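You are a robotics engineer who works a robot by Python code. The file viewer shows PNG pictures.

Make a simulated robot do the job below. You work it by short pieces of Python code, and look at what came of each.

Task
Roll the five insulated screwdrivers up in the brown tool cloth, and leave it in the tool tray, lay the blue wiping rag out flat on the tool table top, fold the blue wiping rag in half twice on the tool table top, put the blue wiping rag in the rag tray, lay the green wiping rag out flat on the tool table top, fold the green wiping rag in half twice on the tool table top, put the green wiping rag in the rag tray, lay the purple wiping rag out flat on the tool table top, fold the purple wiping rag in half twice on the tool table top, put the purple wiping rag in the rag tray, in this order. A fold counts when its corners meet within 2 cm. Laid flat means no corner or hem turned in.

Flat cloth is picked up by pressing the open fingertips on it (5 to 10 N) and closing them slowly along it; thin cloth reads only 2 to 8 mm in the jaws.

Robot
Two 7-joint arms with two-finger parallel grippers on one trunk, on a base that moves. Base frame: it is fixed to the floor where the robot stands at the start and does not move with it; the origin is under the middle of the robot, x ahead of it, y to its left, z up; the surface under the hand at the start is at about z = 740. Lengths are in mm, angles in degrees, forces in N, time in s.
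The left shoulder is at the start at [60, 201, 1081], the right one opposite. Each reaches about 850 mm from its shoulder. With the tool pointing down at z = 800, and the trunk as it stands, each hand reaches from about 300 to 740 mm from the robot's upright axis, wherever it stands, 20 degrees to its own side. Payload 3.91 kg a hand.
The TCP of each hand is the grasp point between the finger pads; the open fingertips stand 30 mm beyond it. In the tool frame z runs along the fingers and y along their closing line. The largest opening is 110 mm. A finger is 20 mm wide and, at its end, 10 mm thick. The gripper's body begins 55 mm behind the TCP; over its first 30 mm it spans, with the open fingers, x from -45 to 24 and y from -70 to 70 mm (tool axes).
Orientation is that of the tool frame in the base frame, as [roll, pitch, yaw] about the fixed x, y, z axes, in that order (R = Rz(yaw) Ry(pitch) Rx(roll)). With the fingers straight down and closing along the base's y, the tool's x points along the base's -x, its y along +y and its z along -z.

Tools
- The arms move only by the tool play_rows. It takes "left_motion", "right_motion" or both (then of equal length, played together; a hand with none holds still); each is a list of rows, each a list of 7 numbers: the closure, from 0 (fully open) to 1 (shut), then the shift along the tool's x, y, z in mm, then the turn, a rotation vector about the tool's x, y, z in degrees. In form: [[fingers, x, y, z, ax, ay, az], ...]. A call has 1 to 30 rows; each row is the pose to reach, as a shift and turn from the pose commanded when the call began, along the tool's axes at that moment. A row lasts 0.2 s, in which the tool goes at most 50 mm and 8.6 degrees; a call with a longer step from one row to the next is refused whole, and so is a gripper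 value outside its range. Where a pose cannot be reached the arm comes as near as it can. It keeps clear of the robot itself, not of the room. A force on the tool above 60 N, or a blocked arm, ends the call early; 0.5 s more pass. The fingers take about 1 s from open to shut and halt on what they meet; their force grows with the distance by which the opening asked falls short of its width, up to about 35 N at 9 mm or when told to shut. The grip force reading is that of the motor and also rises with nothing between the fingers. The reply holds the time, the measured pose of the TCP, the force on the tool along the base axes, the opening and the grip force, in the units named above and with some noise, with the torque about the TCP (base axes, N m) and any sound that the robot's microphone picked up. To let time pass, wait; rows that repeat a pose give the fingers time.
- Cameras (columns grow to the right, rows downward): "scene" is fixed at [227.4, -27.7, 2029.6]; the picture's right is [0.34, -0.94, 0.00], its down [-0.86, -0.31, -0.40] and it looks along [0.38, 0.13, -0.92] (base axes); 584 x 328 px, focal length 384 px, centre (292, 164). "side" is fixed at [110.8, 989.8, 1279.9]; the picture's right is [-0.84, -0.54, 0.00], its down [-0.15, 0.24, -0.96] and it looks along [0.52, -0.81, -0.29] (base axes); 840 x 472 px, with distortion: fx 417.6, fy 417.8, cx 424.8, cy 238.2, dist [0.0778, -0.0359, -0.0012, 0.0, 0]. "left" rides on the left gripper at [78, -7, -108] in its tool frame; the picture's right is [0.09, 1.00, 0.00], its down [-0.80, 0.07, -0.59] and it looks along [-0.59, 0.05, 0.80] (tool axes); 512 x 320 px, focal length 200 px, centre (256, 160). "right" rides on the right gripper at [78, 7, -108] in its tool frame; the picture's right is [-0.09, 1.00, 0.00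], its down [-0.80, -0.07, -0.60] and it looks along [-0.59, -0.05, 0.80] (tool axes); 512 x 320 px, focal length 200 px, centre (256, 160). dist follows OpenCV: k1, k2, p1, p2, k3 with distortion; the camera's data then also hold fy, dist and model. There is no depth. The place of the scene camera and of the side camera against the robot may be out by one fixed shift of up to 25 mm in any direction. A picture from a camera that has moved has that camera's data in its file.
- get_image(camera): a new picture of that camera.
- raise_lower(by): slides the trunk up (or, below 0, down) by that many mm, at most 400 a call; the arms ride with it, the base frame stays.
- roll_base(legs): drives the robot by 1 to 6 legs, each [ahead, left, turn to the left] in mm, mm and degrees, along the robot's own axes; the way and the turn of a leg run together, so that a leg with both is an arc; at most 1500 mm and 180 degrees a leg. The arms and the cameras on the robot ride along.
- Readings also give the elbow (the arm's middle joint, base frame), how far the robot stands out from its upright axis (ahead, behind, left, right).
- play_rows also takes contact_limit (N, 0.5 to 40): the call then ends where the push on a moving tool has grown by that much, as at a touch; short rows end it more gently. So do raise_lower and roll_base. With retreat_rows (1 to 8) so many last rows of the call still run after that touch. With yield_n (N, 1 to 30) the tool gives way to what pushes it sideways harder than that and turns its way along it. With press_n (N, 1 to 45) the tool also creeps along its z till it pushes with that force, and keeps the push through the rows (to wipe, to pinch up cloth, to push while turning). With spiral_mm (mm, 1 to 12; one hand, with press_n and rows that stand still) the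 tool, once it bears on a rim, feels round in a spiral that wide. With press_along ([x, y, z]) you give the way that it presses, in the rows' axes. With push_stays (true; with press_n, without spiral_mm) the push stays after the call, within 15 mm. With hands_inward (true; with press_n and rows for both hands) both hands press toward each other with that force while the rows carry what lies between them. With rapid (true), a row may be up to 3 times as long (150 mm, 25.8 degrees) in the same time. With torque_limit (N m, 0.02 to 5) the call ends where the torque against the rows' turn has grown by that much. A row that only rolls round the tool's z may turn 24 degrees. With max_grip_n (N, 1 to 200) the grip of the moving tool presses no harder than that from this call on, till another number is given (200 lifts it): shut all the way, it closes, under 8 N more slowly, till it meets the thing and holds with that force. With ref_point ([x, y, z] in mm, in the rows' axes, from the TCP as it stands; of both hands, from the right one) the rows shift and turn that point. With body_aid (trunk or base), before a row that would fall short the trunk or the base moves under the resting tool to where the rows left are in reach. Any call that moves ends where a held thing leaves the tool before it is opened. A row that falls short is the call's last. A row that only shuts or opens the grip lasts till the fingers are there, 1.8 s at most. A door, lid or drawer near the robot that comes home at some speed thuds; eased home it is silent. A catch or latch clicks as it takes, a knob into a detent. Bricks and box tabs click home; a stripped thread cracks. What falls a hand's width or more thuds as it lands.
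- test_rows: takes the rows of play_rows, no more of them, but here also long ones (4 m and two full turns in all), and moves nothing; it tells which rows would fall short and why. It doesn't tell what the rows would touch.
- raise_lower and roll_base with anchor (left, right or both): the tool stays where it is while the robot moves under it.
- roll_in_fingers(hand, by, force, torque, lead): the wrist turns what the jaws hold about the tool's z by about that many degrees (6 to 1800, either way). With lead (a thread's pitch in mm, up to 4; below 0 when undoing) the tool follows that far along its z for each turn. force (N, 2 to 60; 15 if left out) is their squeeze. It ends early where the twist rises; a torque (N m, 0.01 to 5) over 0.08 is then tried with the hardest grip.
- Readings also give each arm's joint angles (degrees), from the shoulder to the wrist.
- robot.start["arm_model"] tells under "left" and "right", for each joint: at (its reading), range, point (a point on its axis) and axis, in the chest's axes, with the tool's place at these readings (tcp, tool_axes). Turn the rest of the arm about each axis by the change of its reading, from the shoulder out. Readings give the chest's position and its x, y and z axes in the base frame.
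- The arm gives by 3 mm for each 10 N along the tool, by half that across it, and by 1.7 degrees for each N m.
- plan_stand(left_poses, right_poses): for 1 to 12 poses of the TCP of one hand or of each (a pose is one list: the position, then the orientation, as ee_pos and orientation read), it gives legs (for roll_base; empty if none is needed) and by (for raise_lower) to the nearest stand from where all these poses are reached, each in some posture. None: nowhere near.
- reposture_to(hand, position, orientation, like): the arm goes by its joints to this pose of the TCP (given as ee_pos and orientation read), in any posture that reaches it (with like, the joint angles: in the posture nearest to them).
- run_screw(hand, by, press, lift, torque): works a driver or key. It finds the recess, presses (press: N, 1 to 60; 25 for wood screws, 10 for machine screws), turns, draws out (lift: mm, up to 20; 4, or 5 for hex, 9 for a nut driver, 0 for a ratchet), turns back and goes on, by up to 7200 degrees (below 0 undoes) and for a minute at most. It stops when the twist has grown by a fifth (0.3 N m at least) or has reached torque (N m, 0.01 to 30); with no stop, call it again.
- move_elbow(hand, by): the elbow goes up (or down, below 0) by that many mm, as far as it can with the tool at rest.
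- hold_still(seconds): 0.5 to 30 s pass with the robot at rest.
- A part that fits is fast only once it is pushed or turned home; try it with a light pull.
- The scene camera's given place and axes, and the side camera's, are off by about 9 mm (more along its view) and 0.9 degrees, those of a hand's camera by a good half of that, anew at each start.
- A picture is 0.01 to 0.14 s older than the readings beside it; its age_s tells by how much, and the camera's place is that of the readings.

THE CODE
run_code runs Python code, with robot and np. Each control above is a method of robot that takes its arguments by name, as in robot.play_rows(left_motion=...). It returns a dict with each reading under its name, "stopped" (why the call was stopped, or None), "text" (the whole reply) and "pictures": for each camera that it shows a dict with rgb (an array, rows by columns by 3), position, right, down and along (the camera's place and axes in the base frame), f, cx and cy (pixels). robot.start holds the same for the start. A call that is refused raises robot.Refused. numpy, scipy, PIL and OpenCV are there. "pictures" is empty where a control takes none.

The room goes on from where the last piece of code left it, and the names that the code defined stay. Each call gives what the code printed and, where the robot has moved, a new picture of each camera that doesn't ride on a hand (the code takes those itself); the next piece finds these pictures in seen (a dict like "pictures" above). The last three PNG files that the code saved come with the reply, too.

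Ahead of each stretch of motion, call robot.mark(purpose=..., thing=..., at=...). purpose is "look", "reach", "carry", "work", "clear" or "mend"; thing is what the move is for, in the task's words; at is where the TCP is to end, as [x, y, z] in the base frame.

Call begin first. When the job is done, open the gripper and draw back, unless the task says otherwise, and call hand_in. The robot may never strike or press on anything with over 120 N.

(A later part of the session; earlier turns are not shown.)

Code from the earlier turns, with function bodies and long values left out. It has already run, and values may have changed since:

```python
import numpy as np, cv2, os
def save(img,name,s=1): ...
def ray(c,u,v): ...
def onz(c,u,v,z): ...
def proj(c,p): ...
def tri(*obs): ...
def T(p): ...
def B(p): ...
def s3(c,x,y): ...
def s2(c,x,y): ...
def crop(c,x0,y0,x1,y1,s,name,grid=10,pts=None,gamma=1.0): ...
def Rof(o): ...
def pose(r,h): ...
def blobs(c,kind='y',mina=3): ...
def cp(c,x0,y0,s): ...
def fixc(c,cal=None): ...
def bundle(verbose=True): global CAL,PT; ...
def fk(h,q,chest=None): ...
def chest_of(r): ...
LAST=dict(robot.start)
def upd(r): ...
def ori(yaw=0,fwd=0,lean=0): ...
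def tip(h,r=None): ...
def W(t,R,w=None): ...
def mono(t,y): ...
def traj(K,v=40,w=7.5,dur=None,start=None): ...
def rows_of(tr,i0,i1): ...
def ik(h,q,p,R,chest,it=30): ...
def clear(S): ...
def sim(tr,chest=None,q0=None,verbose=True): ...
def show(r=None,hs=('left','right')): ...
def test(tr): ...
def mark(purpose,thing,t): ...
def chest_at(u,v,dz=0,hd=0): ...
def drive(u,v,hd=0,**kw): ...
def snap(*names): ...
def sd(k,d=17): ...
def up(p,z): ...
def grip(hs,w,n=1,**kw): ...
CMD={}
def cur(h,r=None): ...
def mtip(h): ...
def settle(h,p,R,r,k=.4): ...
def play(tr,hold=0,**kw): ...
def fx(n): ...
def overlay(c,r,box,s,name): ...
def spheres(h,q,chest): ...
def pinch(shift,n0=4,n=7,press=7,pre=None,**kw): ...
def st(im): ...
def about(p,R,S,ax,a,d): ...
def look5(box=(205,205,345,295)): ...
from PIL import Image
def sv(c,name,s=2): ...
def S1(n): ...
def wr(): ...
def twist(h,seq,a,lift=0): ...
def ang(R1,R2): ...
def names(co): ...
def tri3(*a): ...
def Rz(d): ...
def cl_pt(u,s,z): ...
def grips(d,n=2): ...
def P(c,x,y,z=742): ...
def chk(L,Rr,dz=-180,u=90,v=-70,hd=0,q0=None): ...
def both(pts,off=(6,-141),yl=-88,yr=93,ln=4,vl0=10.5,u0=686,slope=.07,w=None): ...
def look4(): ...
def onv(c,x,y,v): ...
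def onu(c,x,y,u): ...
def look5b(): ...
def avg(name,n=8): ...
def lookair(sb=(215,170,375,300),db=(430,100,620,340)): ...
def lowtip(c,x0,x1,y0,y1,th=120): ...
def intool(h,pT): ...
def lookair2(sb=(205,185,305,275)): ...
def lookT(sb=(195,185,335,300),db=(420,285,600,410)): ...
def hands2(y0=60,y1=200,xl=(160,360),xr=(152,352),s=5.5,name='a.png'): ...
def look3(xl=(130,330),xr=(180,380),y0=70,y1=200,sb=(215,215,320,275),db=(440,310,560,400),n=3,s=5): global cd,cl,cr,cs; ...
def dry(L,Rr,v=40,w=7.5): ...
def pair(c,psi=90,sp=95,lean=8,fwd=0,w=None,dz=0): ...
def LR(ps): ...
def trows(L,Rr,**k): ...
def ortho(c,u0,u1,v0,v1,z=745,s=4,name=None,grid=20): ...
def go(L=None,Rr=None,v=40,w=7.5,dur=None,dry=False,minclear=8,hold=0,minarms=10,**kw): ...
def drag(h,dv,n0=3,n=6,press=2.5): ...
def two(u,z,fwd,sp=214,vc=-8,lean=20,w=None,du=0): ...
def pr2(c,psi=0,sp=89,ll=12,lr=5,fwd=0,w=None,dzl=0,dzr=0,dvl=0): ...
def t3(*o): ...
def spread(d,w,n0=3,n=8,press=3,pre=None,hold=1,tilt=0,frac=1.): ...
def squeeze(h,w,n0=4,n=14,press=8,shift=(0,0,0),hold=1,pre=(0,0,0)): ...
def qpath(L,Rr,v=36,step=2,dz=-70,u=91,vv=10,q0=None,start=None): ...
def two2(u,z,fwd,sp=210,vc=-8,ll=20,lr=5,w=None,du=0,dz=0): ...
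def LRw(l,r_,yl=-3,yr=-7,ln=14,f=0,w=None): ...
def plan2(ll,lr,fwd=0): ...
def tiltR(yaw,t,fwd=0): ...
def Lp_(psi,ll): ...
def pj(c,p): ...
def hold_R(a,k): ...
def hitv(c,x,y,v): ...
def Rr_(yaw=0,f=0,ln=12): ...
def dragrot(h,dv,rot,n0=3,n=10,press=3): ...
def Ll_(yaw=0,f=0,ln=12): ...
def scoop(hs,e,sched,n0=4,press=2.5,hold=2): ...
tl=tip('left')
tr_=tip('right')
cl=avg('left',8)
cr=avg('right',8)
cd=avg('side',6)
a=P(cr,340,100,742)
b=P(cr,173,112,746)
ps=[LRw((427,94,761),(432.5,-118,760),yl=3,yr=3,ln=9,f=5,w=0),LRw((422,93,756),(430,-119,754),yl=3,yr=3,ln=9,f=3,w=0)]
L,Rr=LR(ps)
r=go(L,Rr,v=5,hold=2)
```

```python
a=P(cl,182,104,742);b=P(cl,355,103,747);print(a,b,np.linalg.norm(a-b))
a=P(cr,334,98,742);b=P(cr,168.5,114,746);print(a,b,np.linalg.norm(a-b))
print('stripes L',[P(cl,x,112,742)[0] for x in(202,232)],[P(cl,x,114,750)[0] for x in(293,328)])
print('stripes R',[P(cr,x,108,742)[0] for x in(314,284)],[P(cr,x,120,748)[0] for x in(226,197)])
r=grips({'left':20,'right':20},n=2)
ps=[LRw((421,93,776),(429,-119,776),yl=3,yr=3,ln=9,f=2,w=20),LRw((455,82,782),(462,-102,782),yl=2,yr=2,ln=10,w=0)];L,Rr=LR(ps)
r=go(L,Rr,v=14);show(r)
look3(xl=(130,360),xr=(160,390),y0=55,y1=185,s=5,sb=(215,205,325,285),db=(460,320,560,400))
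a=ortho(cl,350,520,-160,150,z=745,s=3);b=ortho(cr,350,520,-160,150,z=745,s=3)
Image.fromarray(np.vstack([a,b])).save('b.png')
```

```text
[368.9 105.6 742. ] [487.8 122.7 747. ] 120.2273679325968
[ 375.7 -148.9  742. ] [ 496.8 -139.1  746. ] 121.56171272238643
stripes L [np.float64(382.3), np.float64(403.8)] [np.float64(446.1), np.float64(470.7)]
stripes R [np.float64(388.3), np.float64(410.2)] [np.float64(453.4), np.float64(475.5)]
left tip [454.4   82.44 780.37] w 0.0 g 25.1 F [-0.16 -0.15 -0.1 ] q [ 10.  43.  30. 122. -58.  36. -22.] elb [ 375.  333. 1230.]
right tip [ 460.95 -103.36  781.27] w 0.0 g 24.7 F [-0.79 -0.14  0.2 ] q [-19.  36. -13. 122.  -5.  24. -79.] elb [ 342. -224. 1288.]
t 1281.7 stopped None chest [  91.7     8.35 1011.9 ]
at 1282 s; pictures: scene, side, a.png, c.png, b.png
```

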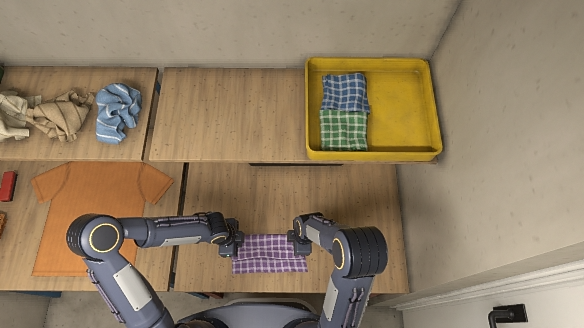

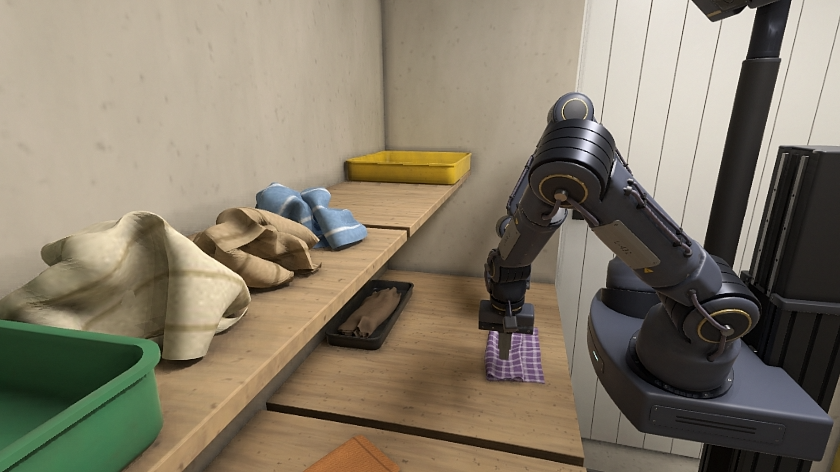

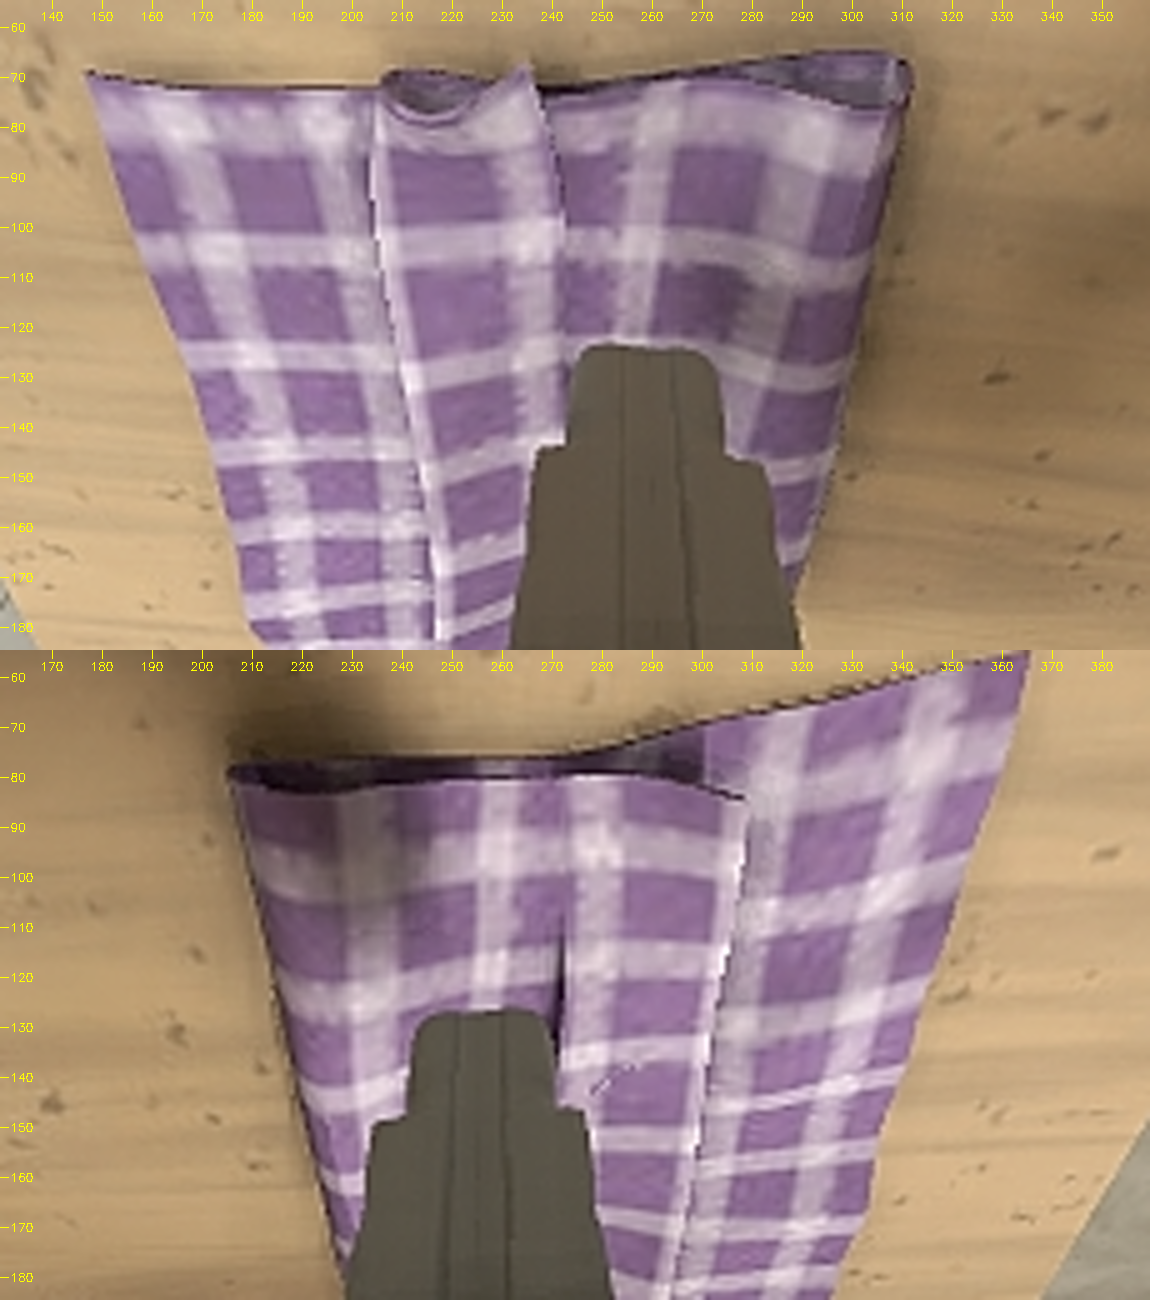

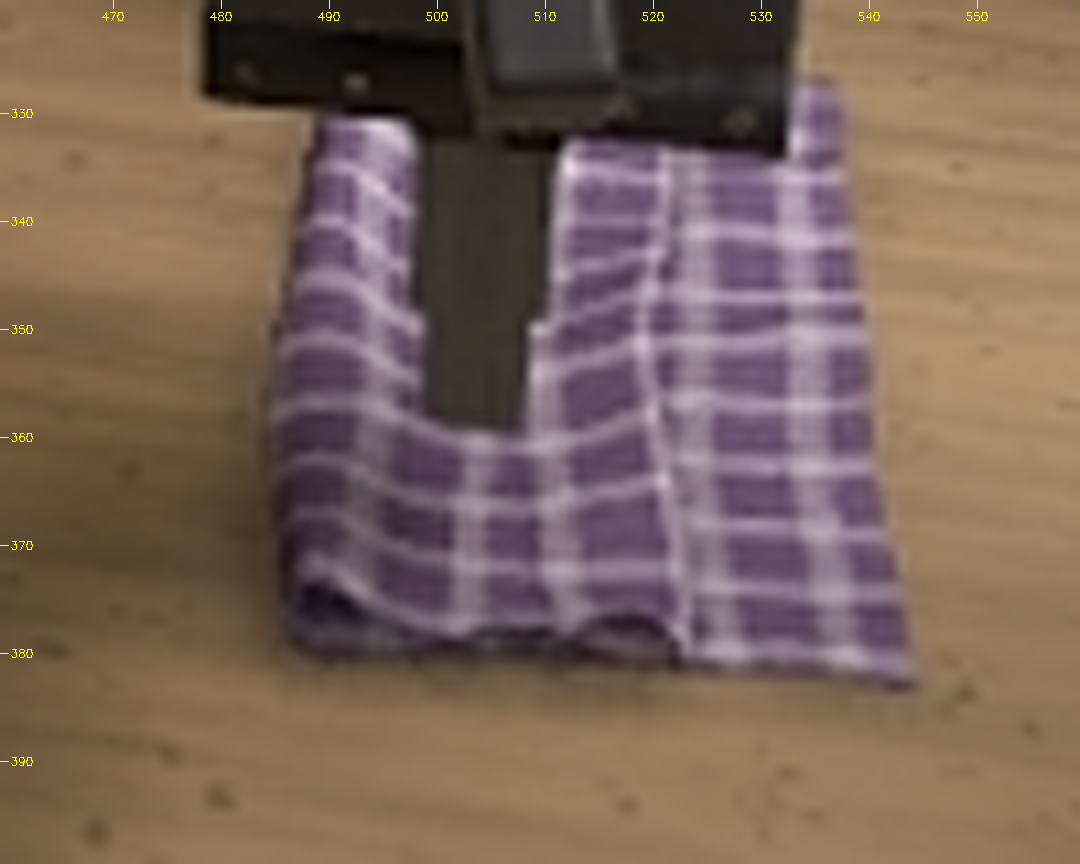

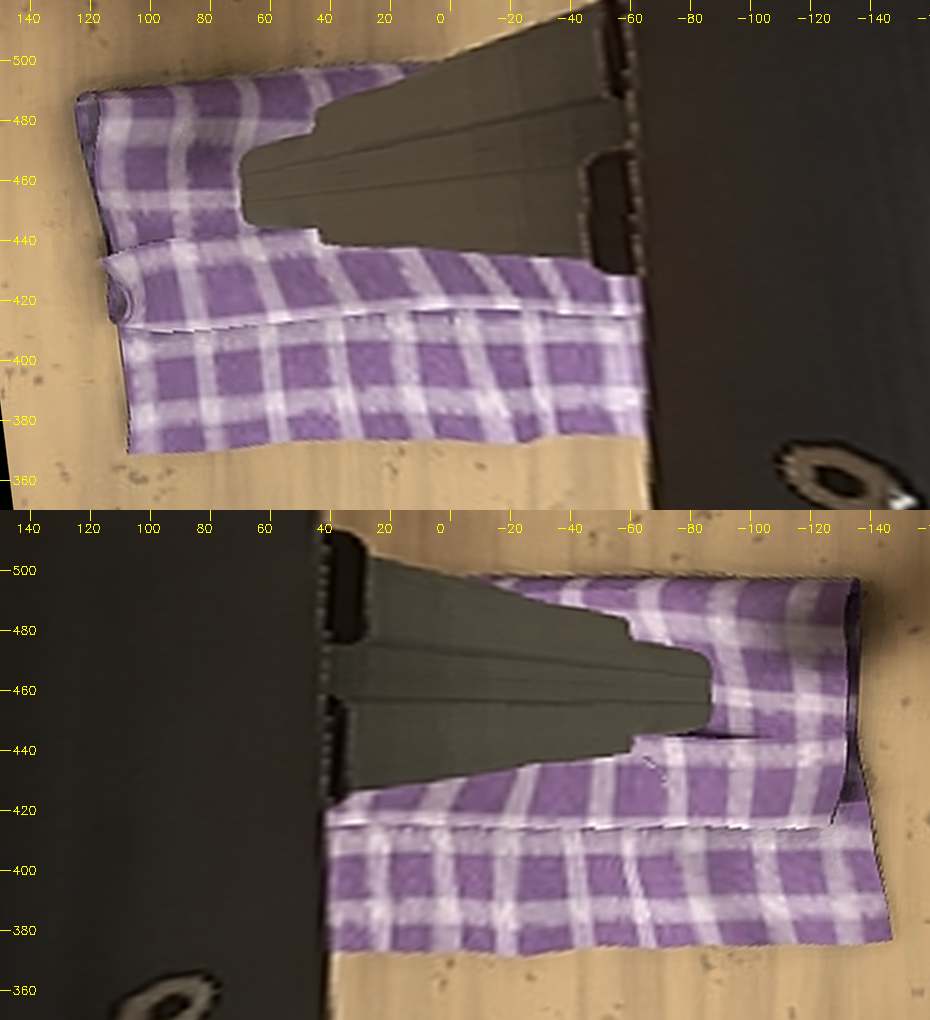

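```python
ps=[LRw((456,88,764),(461,-103,764),yl=7,yr=8,ln=10,w=0),LRw((457,88,750),(461,-104,750),yl=7,yr=8,ln=10,w=0)];L,Rr=LR(ps)
mark('work','purple wiping rag',(413,-13,777))
r=go(L,Rr,v=10);show(r)
r=spread({'left':Rz(7)@np.array([-1.,0,0]),'right':Rz(8)@np.array([-1.,0,0])},{'left':92,'right':92},n0=4,n=9,press=4,tilt=2.);show(r)
look3(xl=(110,360),xr=(160,410),y0=70,y1=190,s=4.6,sb=(215,205,325,285),db=(460,320,560,400))
```

```text
left tip [456.6   88.17 751.56] w 0.0 g 24.6 F [ 0.4  -0.67 -0.2 ] q [  7.  46.  24. 122. -64.  30. -14.] elb [ 390.  319. 1222.]
right tip [ 462.41 -105.24  749.37] w 0.0 g 24.6 F [-0.42 -0.28 -0.4 ] q [-15.  42. -11. 121.  -7.  20. -84.] elb [ 370. -226. 1263.]
t 1283.1 stopped None chest [  91.83    8.41 1011.9 ]
left tip [410.82  83.49 746.55] w 91.7 g 0.4 F [0.32 0.31 3.9 ] q [  2.  45.  20. 129. -68.  26.  -4.] elb [ 389.  301. 1232.]
right tip [ 415.8  -109.94  745.46] w 92.2 g 0.5 F [1.12 0.45 2.9 ] q [-16.  40. -12. 129.  -8.  15. -82.] elb [ 360. -222. 1275.]
t 1286.1 stopped None chest [  91.61    8.39 1011.8 ]
at 1286 s; pictures: scene, side, a.png, b.png, c.png
```

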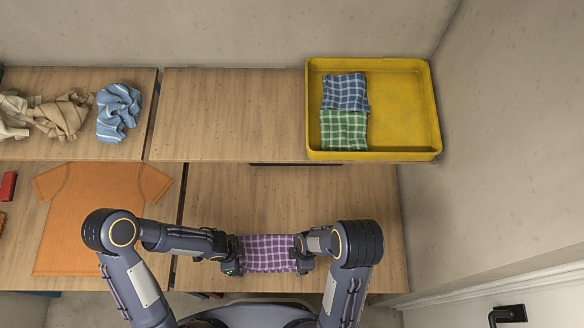

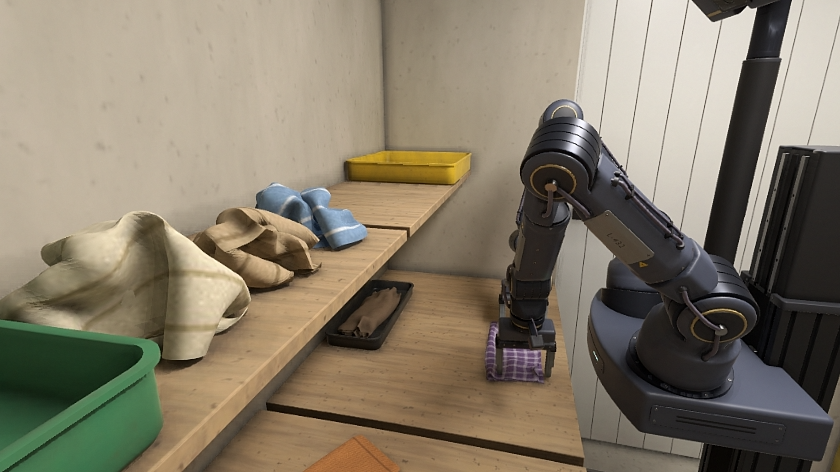

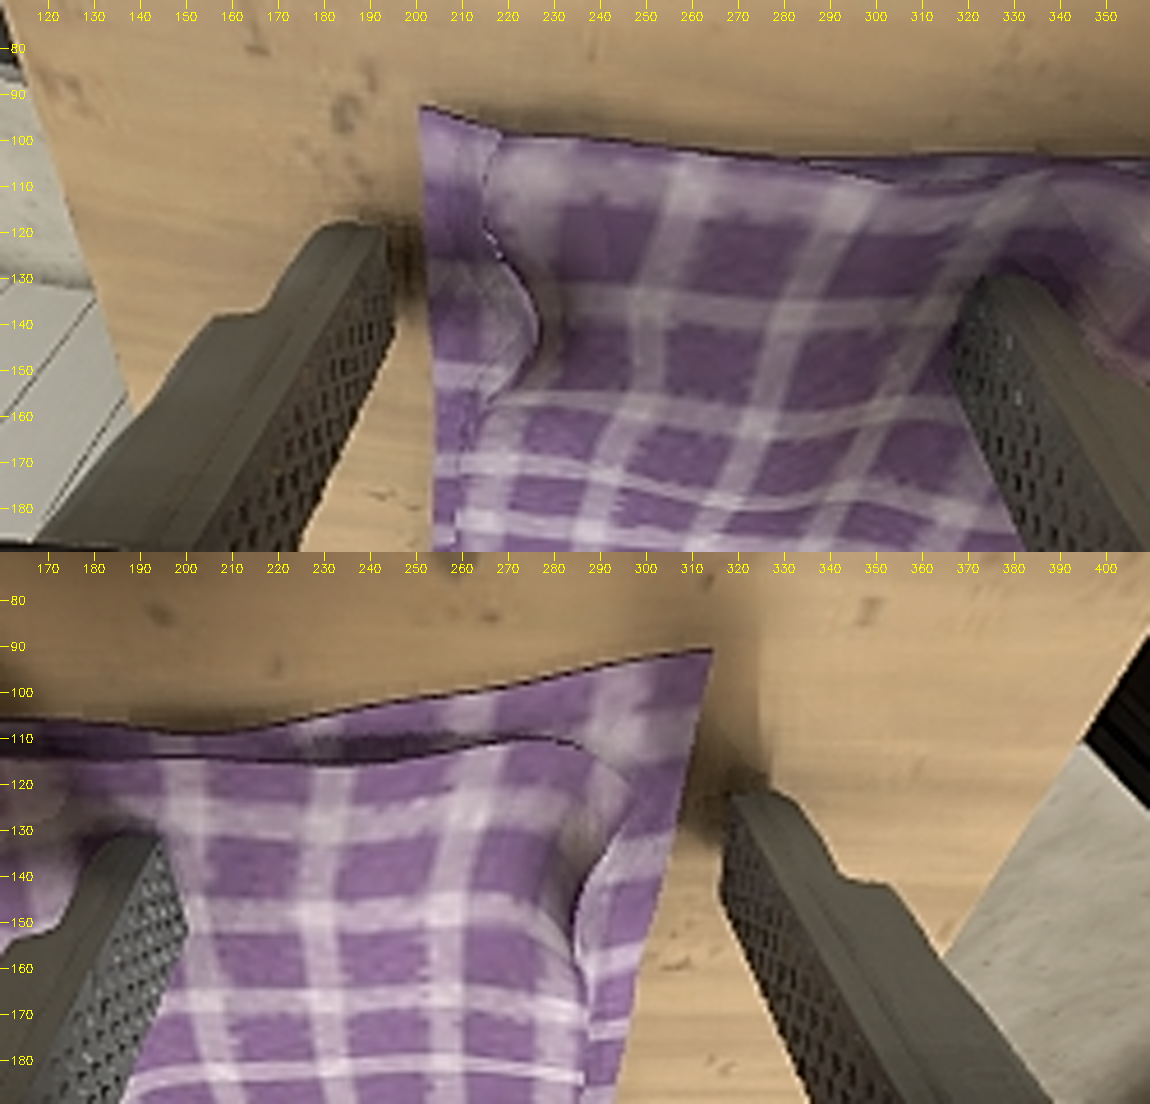

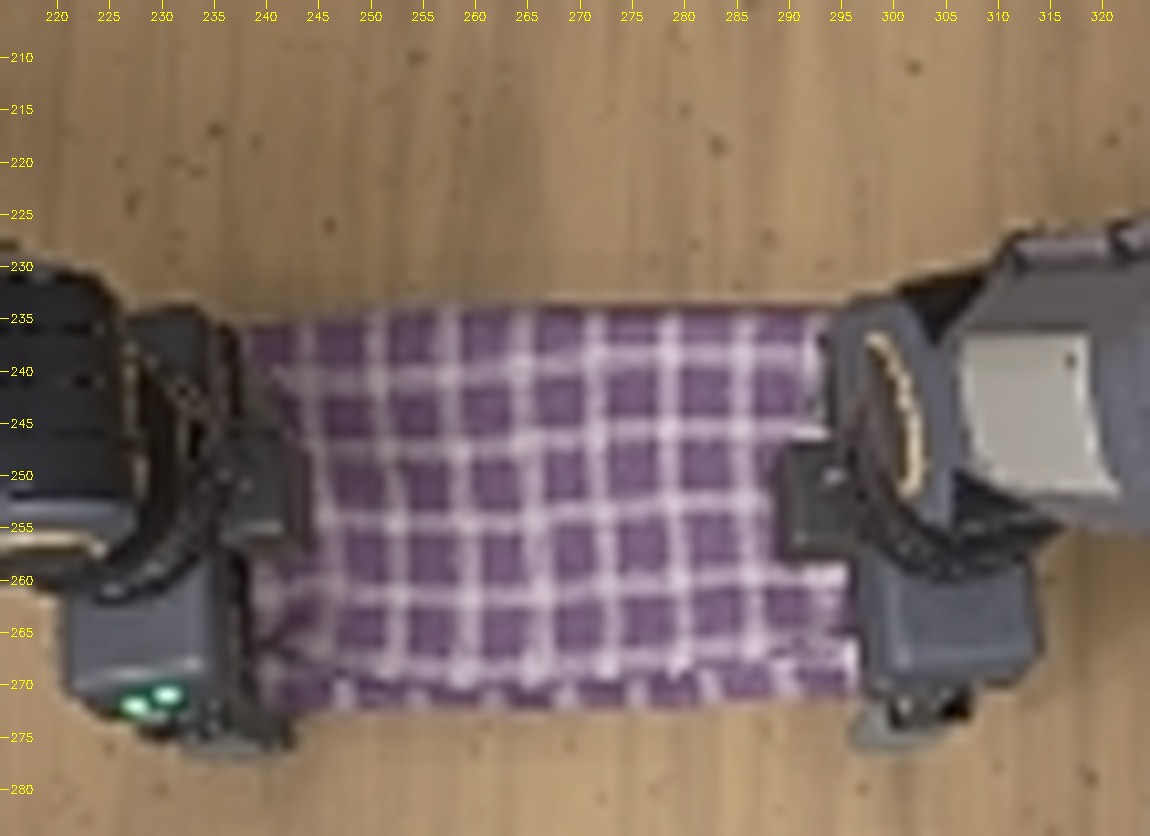

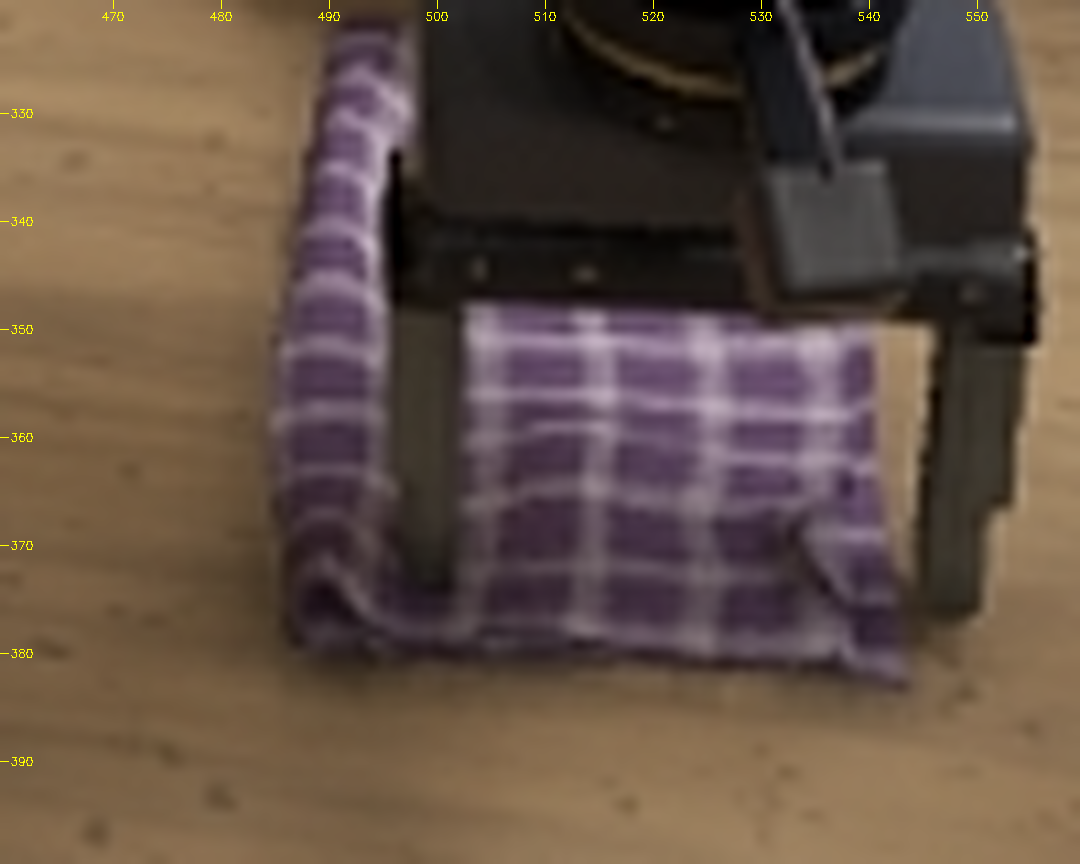

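```python
tl=tip('left');tr_=tip('right')
e=LRw((405,92,780),(404,-118,780),yl=5,yr=20,ln=9,w=60)
L=[W(tl+[-2,1,15],CMD['left'][1],92),e[0]]
Rr=[W(tr_+[-2,-1,15],CMD['right'][1],92),e[1]]
mark('clear','purple wiping rag',(404,-13,810))
r=go(L,Rr,v=14,hold=1);show(r)
cl,cr,cs,cd=[avg(k,5) for k in('left','right','scene','side')]
im=np.vstack([crop(cl,190,55,340,145,7.4,None,grid=10,gamma=.8),crop(cr,180,55,330,145,7.4,None,grid=10,gamma=.8)]);Image.fromarray(im).save('a.png')
a=ortho(cl,350,520,-160,150,z=745,s=3.4);b=ortho(cr,350,520,-160,150,z=745,s=3.4)
Image.fromarray(np.vstack([a,b])).save('b.png');crop(cd,475,315,560,395,13,'c.png',grid=5)
```

```text
left tip [404.24  90.66 775.89] w 59.9 g 0.0 F [ 0.24 -0.83 -0.4 ] q [  4.  39.  24. 132. -62.  29. -10.] elb [ 362.  318. 1254.]
right tip [ 402.36 -117.25  778.9 ] w 60.1 g 0.1 F [ 0.28 -0.1  -0.5 ] q [-17.  33. -11. 131. -14.  22. -88.] elb [ 327. -238. 1296.]
t 1287.4 stopped None chest [  91.7     8.35 1011.9 ]
at 1287 s; pictures: scene, side, a.png, b.png, c.png
```

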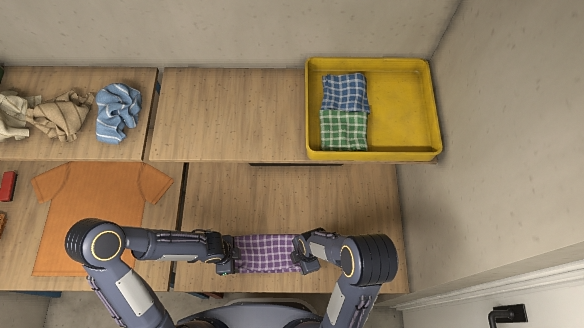

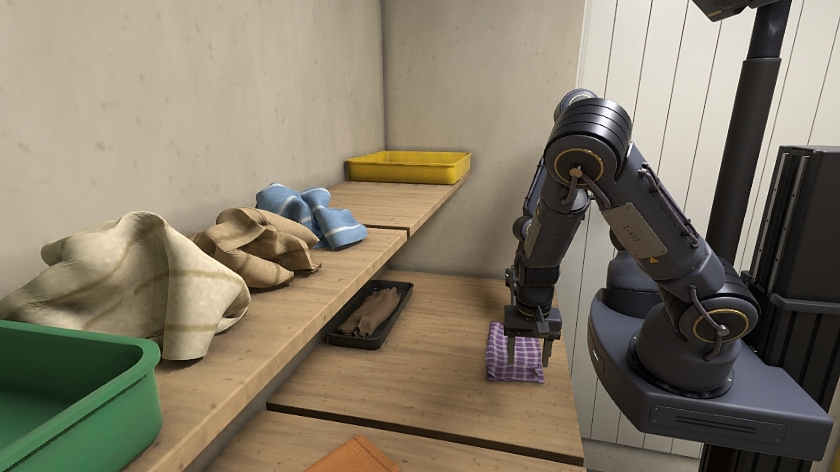

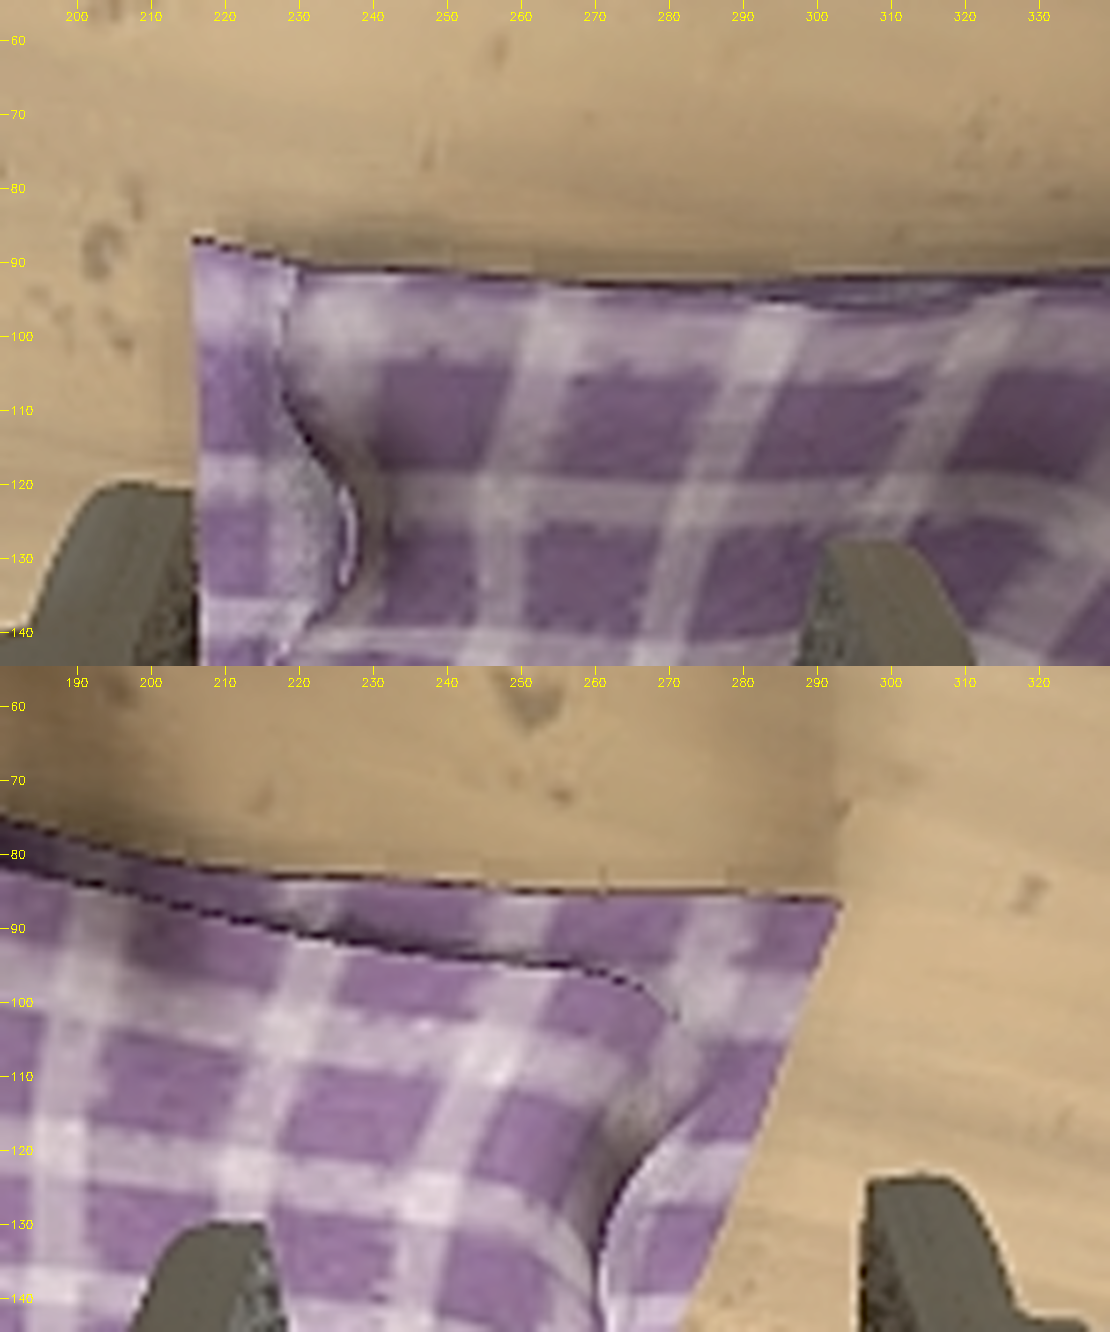

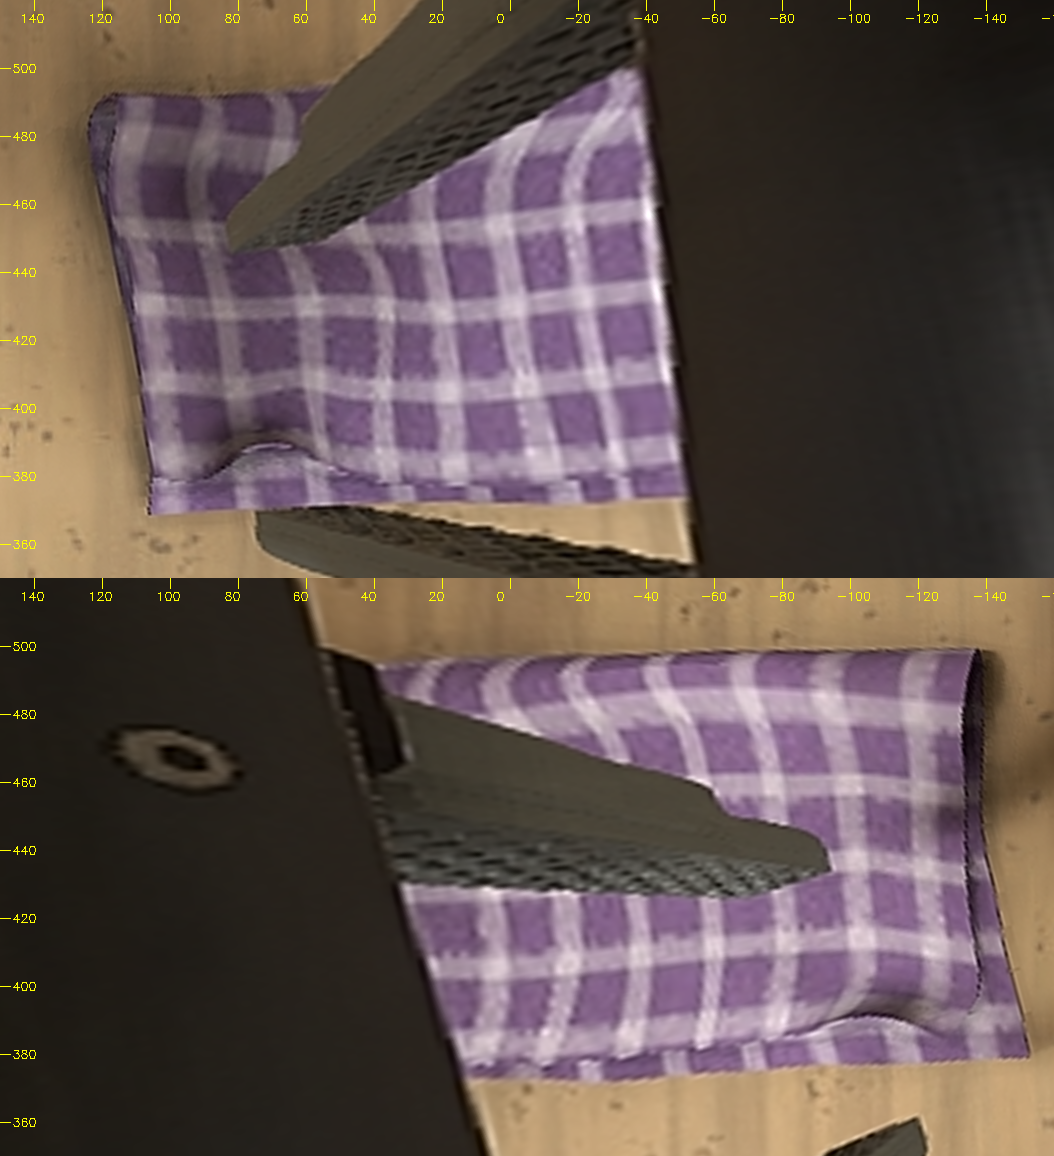

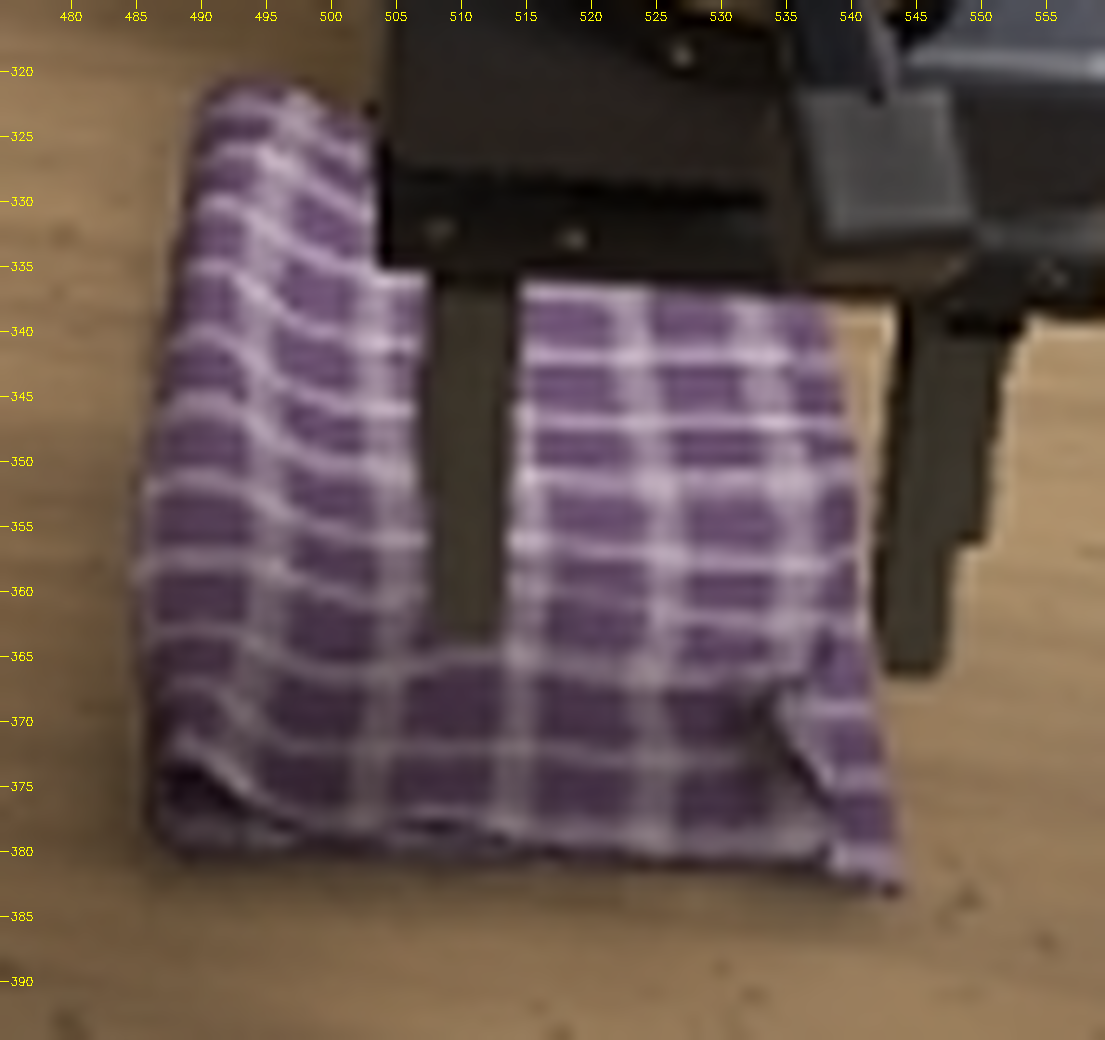

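```python
ps=[LRw((406,72,766),(408,-104,768),yl=3,yr=8,ln=7,w=0),LRw((401,70,754),(403,-103,755),yl=3,yr=6,ln=6,w=0),LRw((388,70,748),(390,-103,748.5),yl=3,yr=4,ln=5,w=0)];L,Rr=LR(ps)
dry(L,Rr,v=10)
mark('work','purple wiping rag',(388,-130,776))
r=go(L,Rr,v=[5,6,7]);show(r)
r=upd(robot.play_rows(left_motion=[[1.,0,0,0,0,0,0]]*4,press_n=7,push_stays=True));CMD['left']=cur('left',LAST)
r=dragrot('right',(0,-28,0),0,n0=4,n=7,press=3.5);show(r)
look3(xl=(150,370),xr=(150,370),y0=80,y1=190,s=5.2,sb=(215,205,325,285),db=(470,315,560,395))
```

```text
sim left rows 7 clear (88, 'body-table', 7) ikerr 0.3 q [ -7.  46.  18. 132. -72.  29.   5.] elbow [ 391.  263. 1242.]
 sim right rows 7 clear (89, 'body-table', 7) ikerr 0.1 q [-31.  42. -20. 135.  -9.  10. -70.] elbow [ 345. -172. 1287.]
 arms (108, 'body/body', 7)
left tip [386.36  68.98 747.32] w 0.2 g 27.8 F [ 0.04  0.41 -0.8 ] q [ -8.  46.  18. 132. -73.  28.   6.] elb [ 390.  261. 1243.]
right tip [ 387.72 -103.67  748.62] w 0.0 g 26.8 F [ 0.29  0.22 -0.5 ] q [-30.  42. -20. 135.  -9.  10. -70.] elb [ 347. -175. 1285.]
t 1289.9 stopped None chest [  91.7     8.35 1011.9 ]
left tip [387.09  68.98 743.02] w 0.2 g 27.7 F [ 1.41 -0.5   5.6 ] q [ -8.  47.  17. 132. -74.  27.   7.] elb [ 393.  254. 1243.]
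right tip [ 388.97 -128.96  743.73] w 0.0 g 27.0 F [1.07 4.5  4.  ] q [-24.  40. -20. 136. -12.   8. -74.] elb [ 350. -192. 1284.]
t 1293.4 stopped None chest [  91.51    8.42 1011.9 ]
at 1293 s; pictures: scene, side, a.png, b.png, c.png
```

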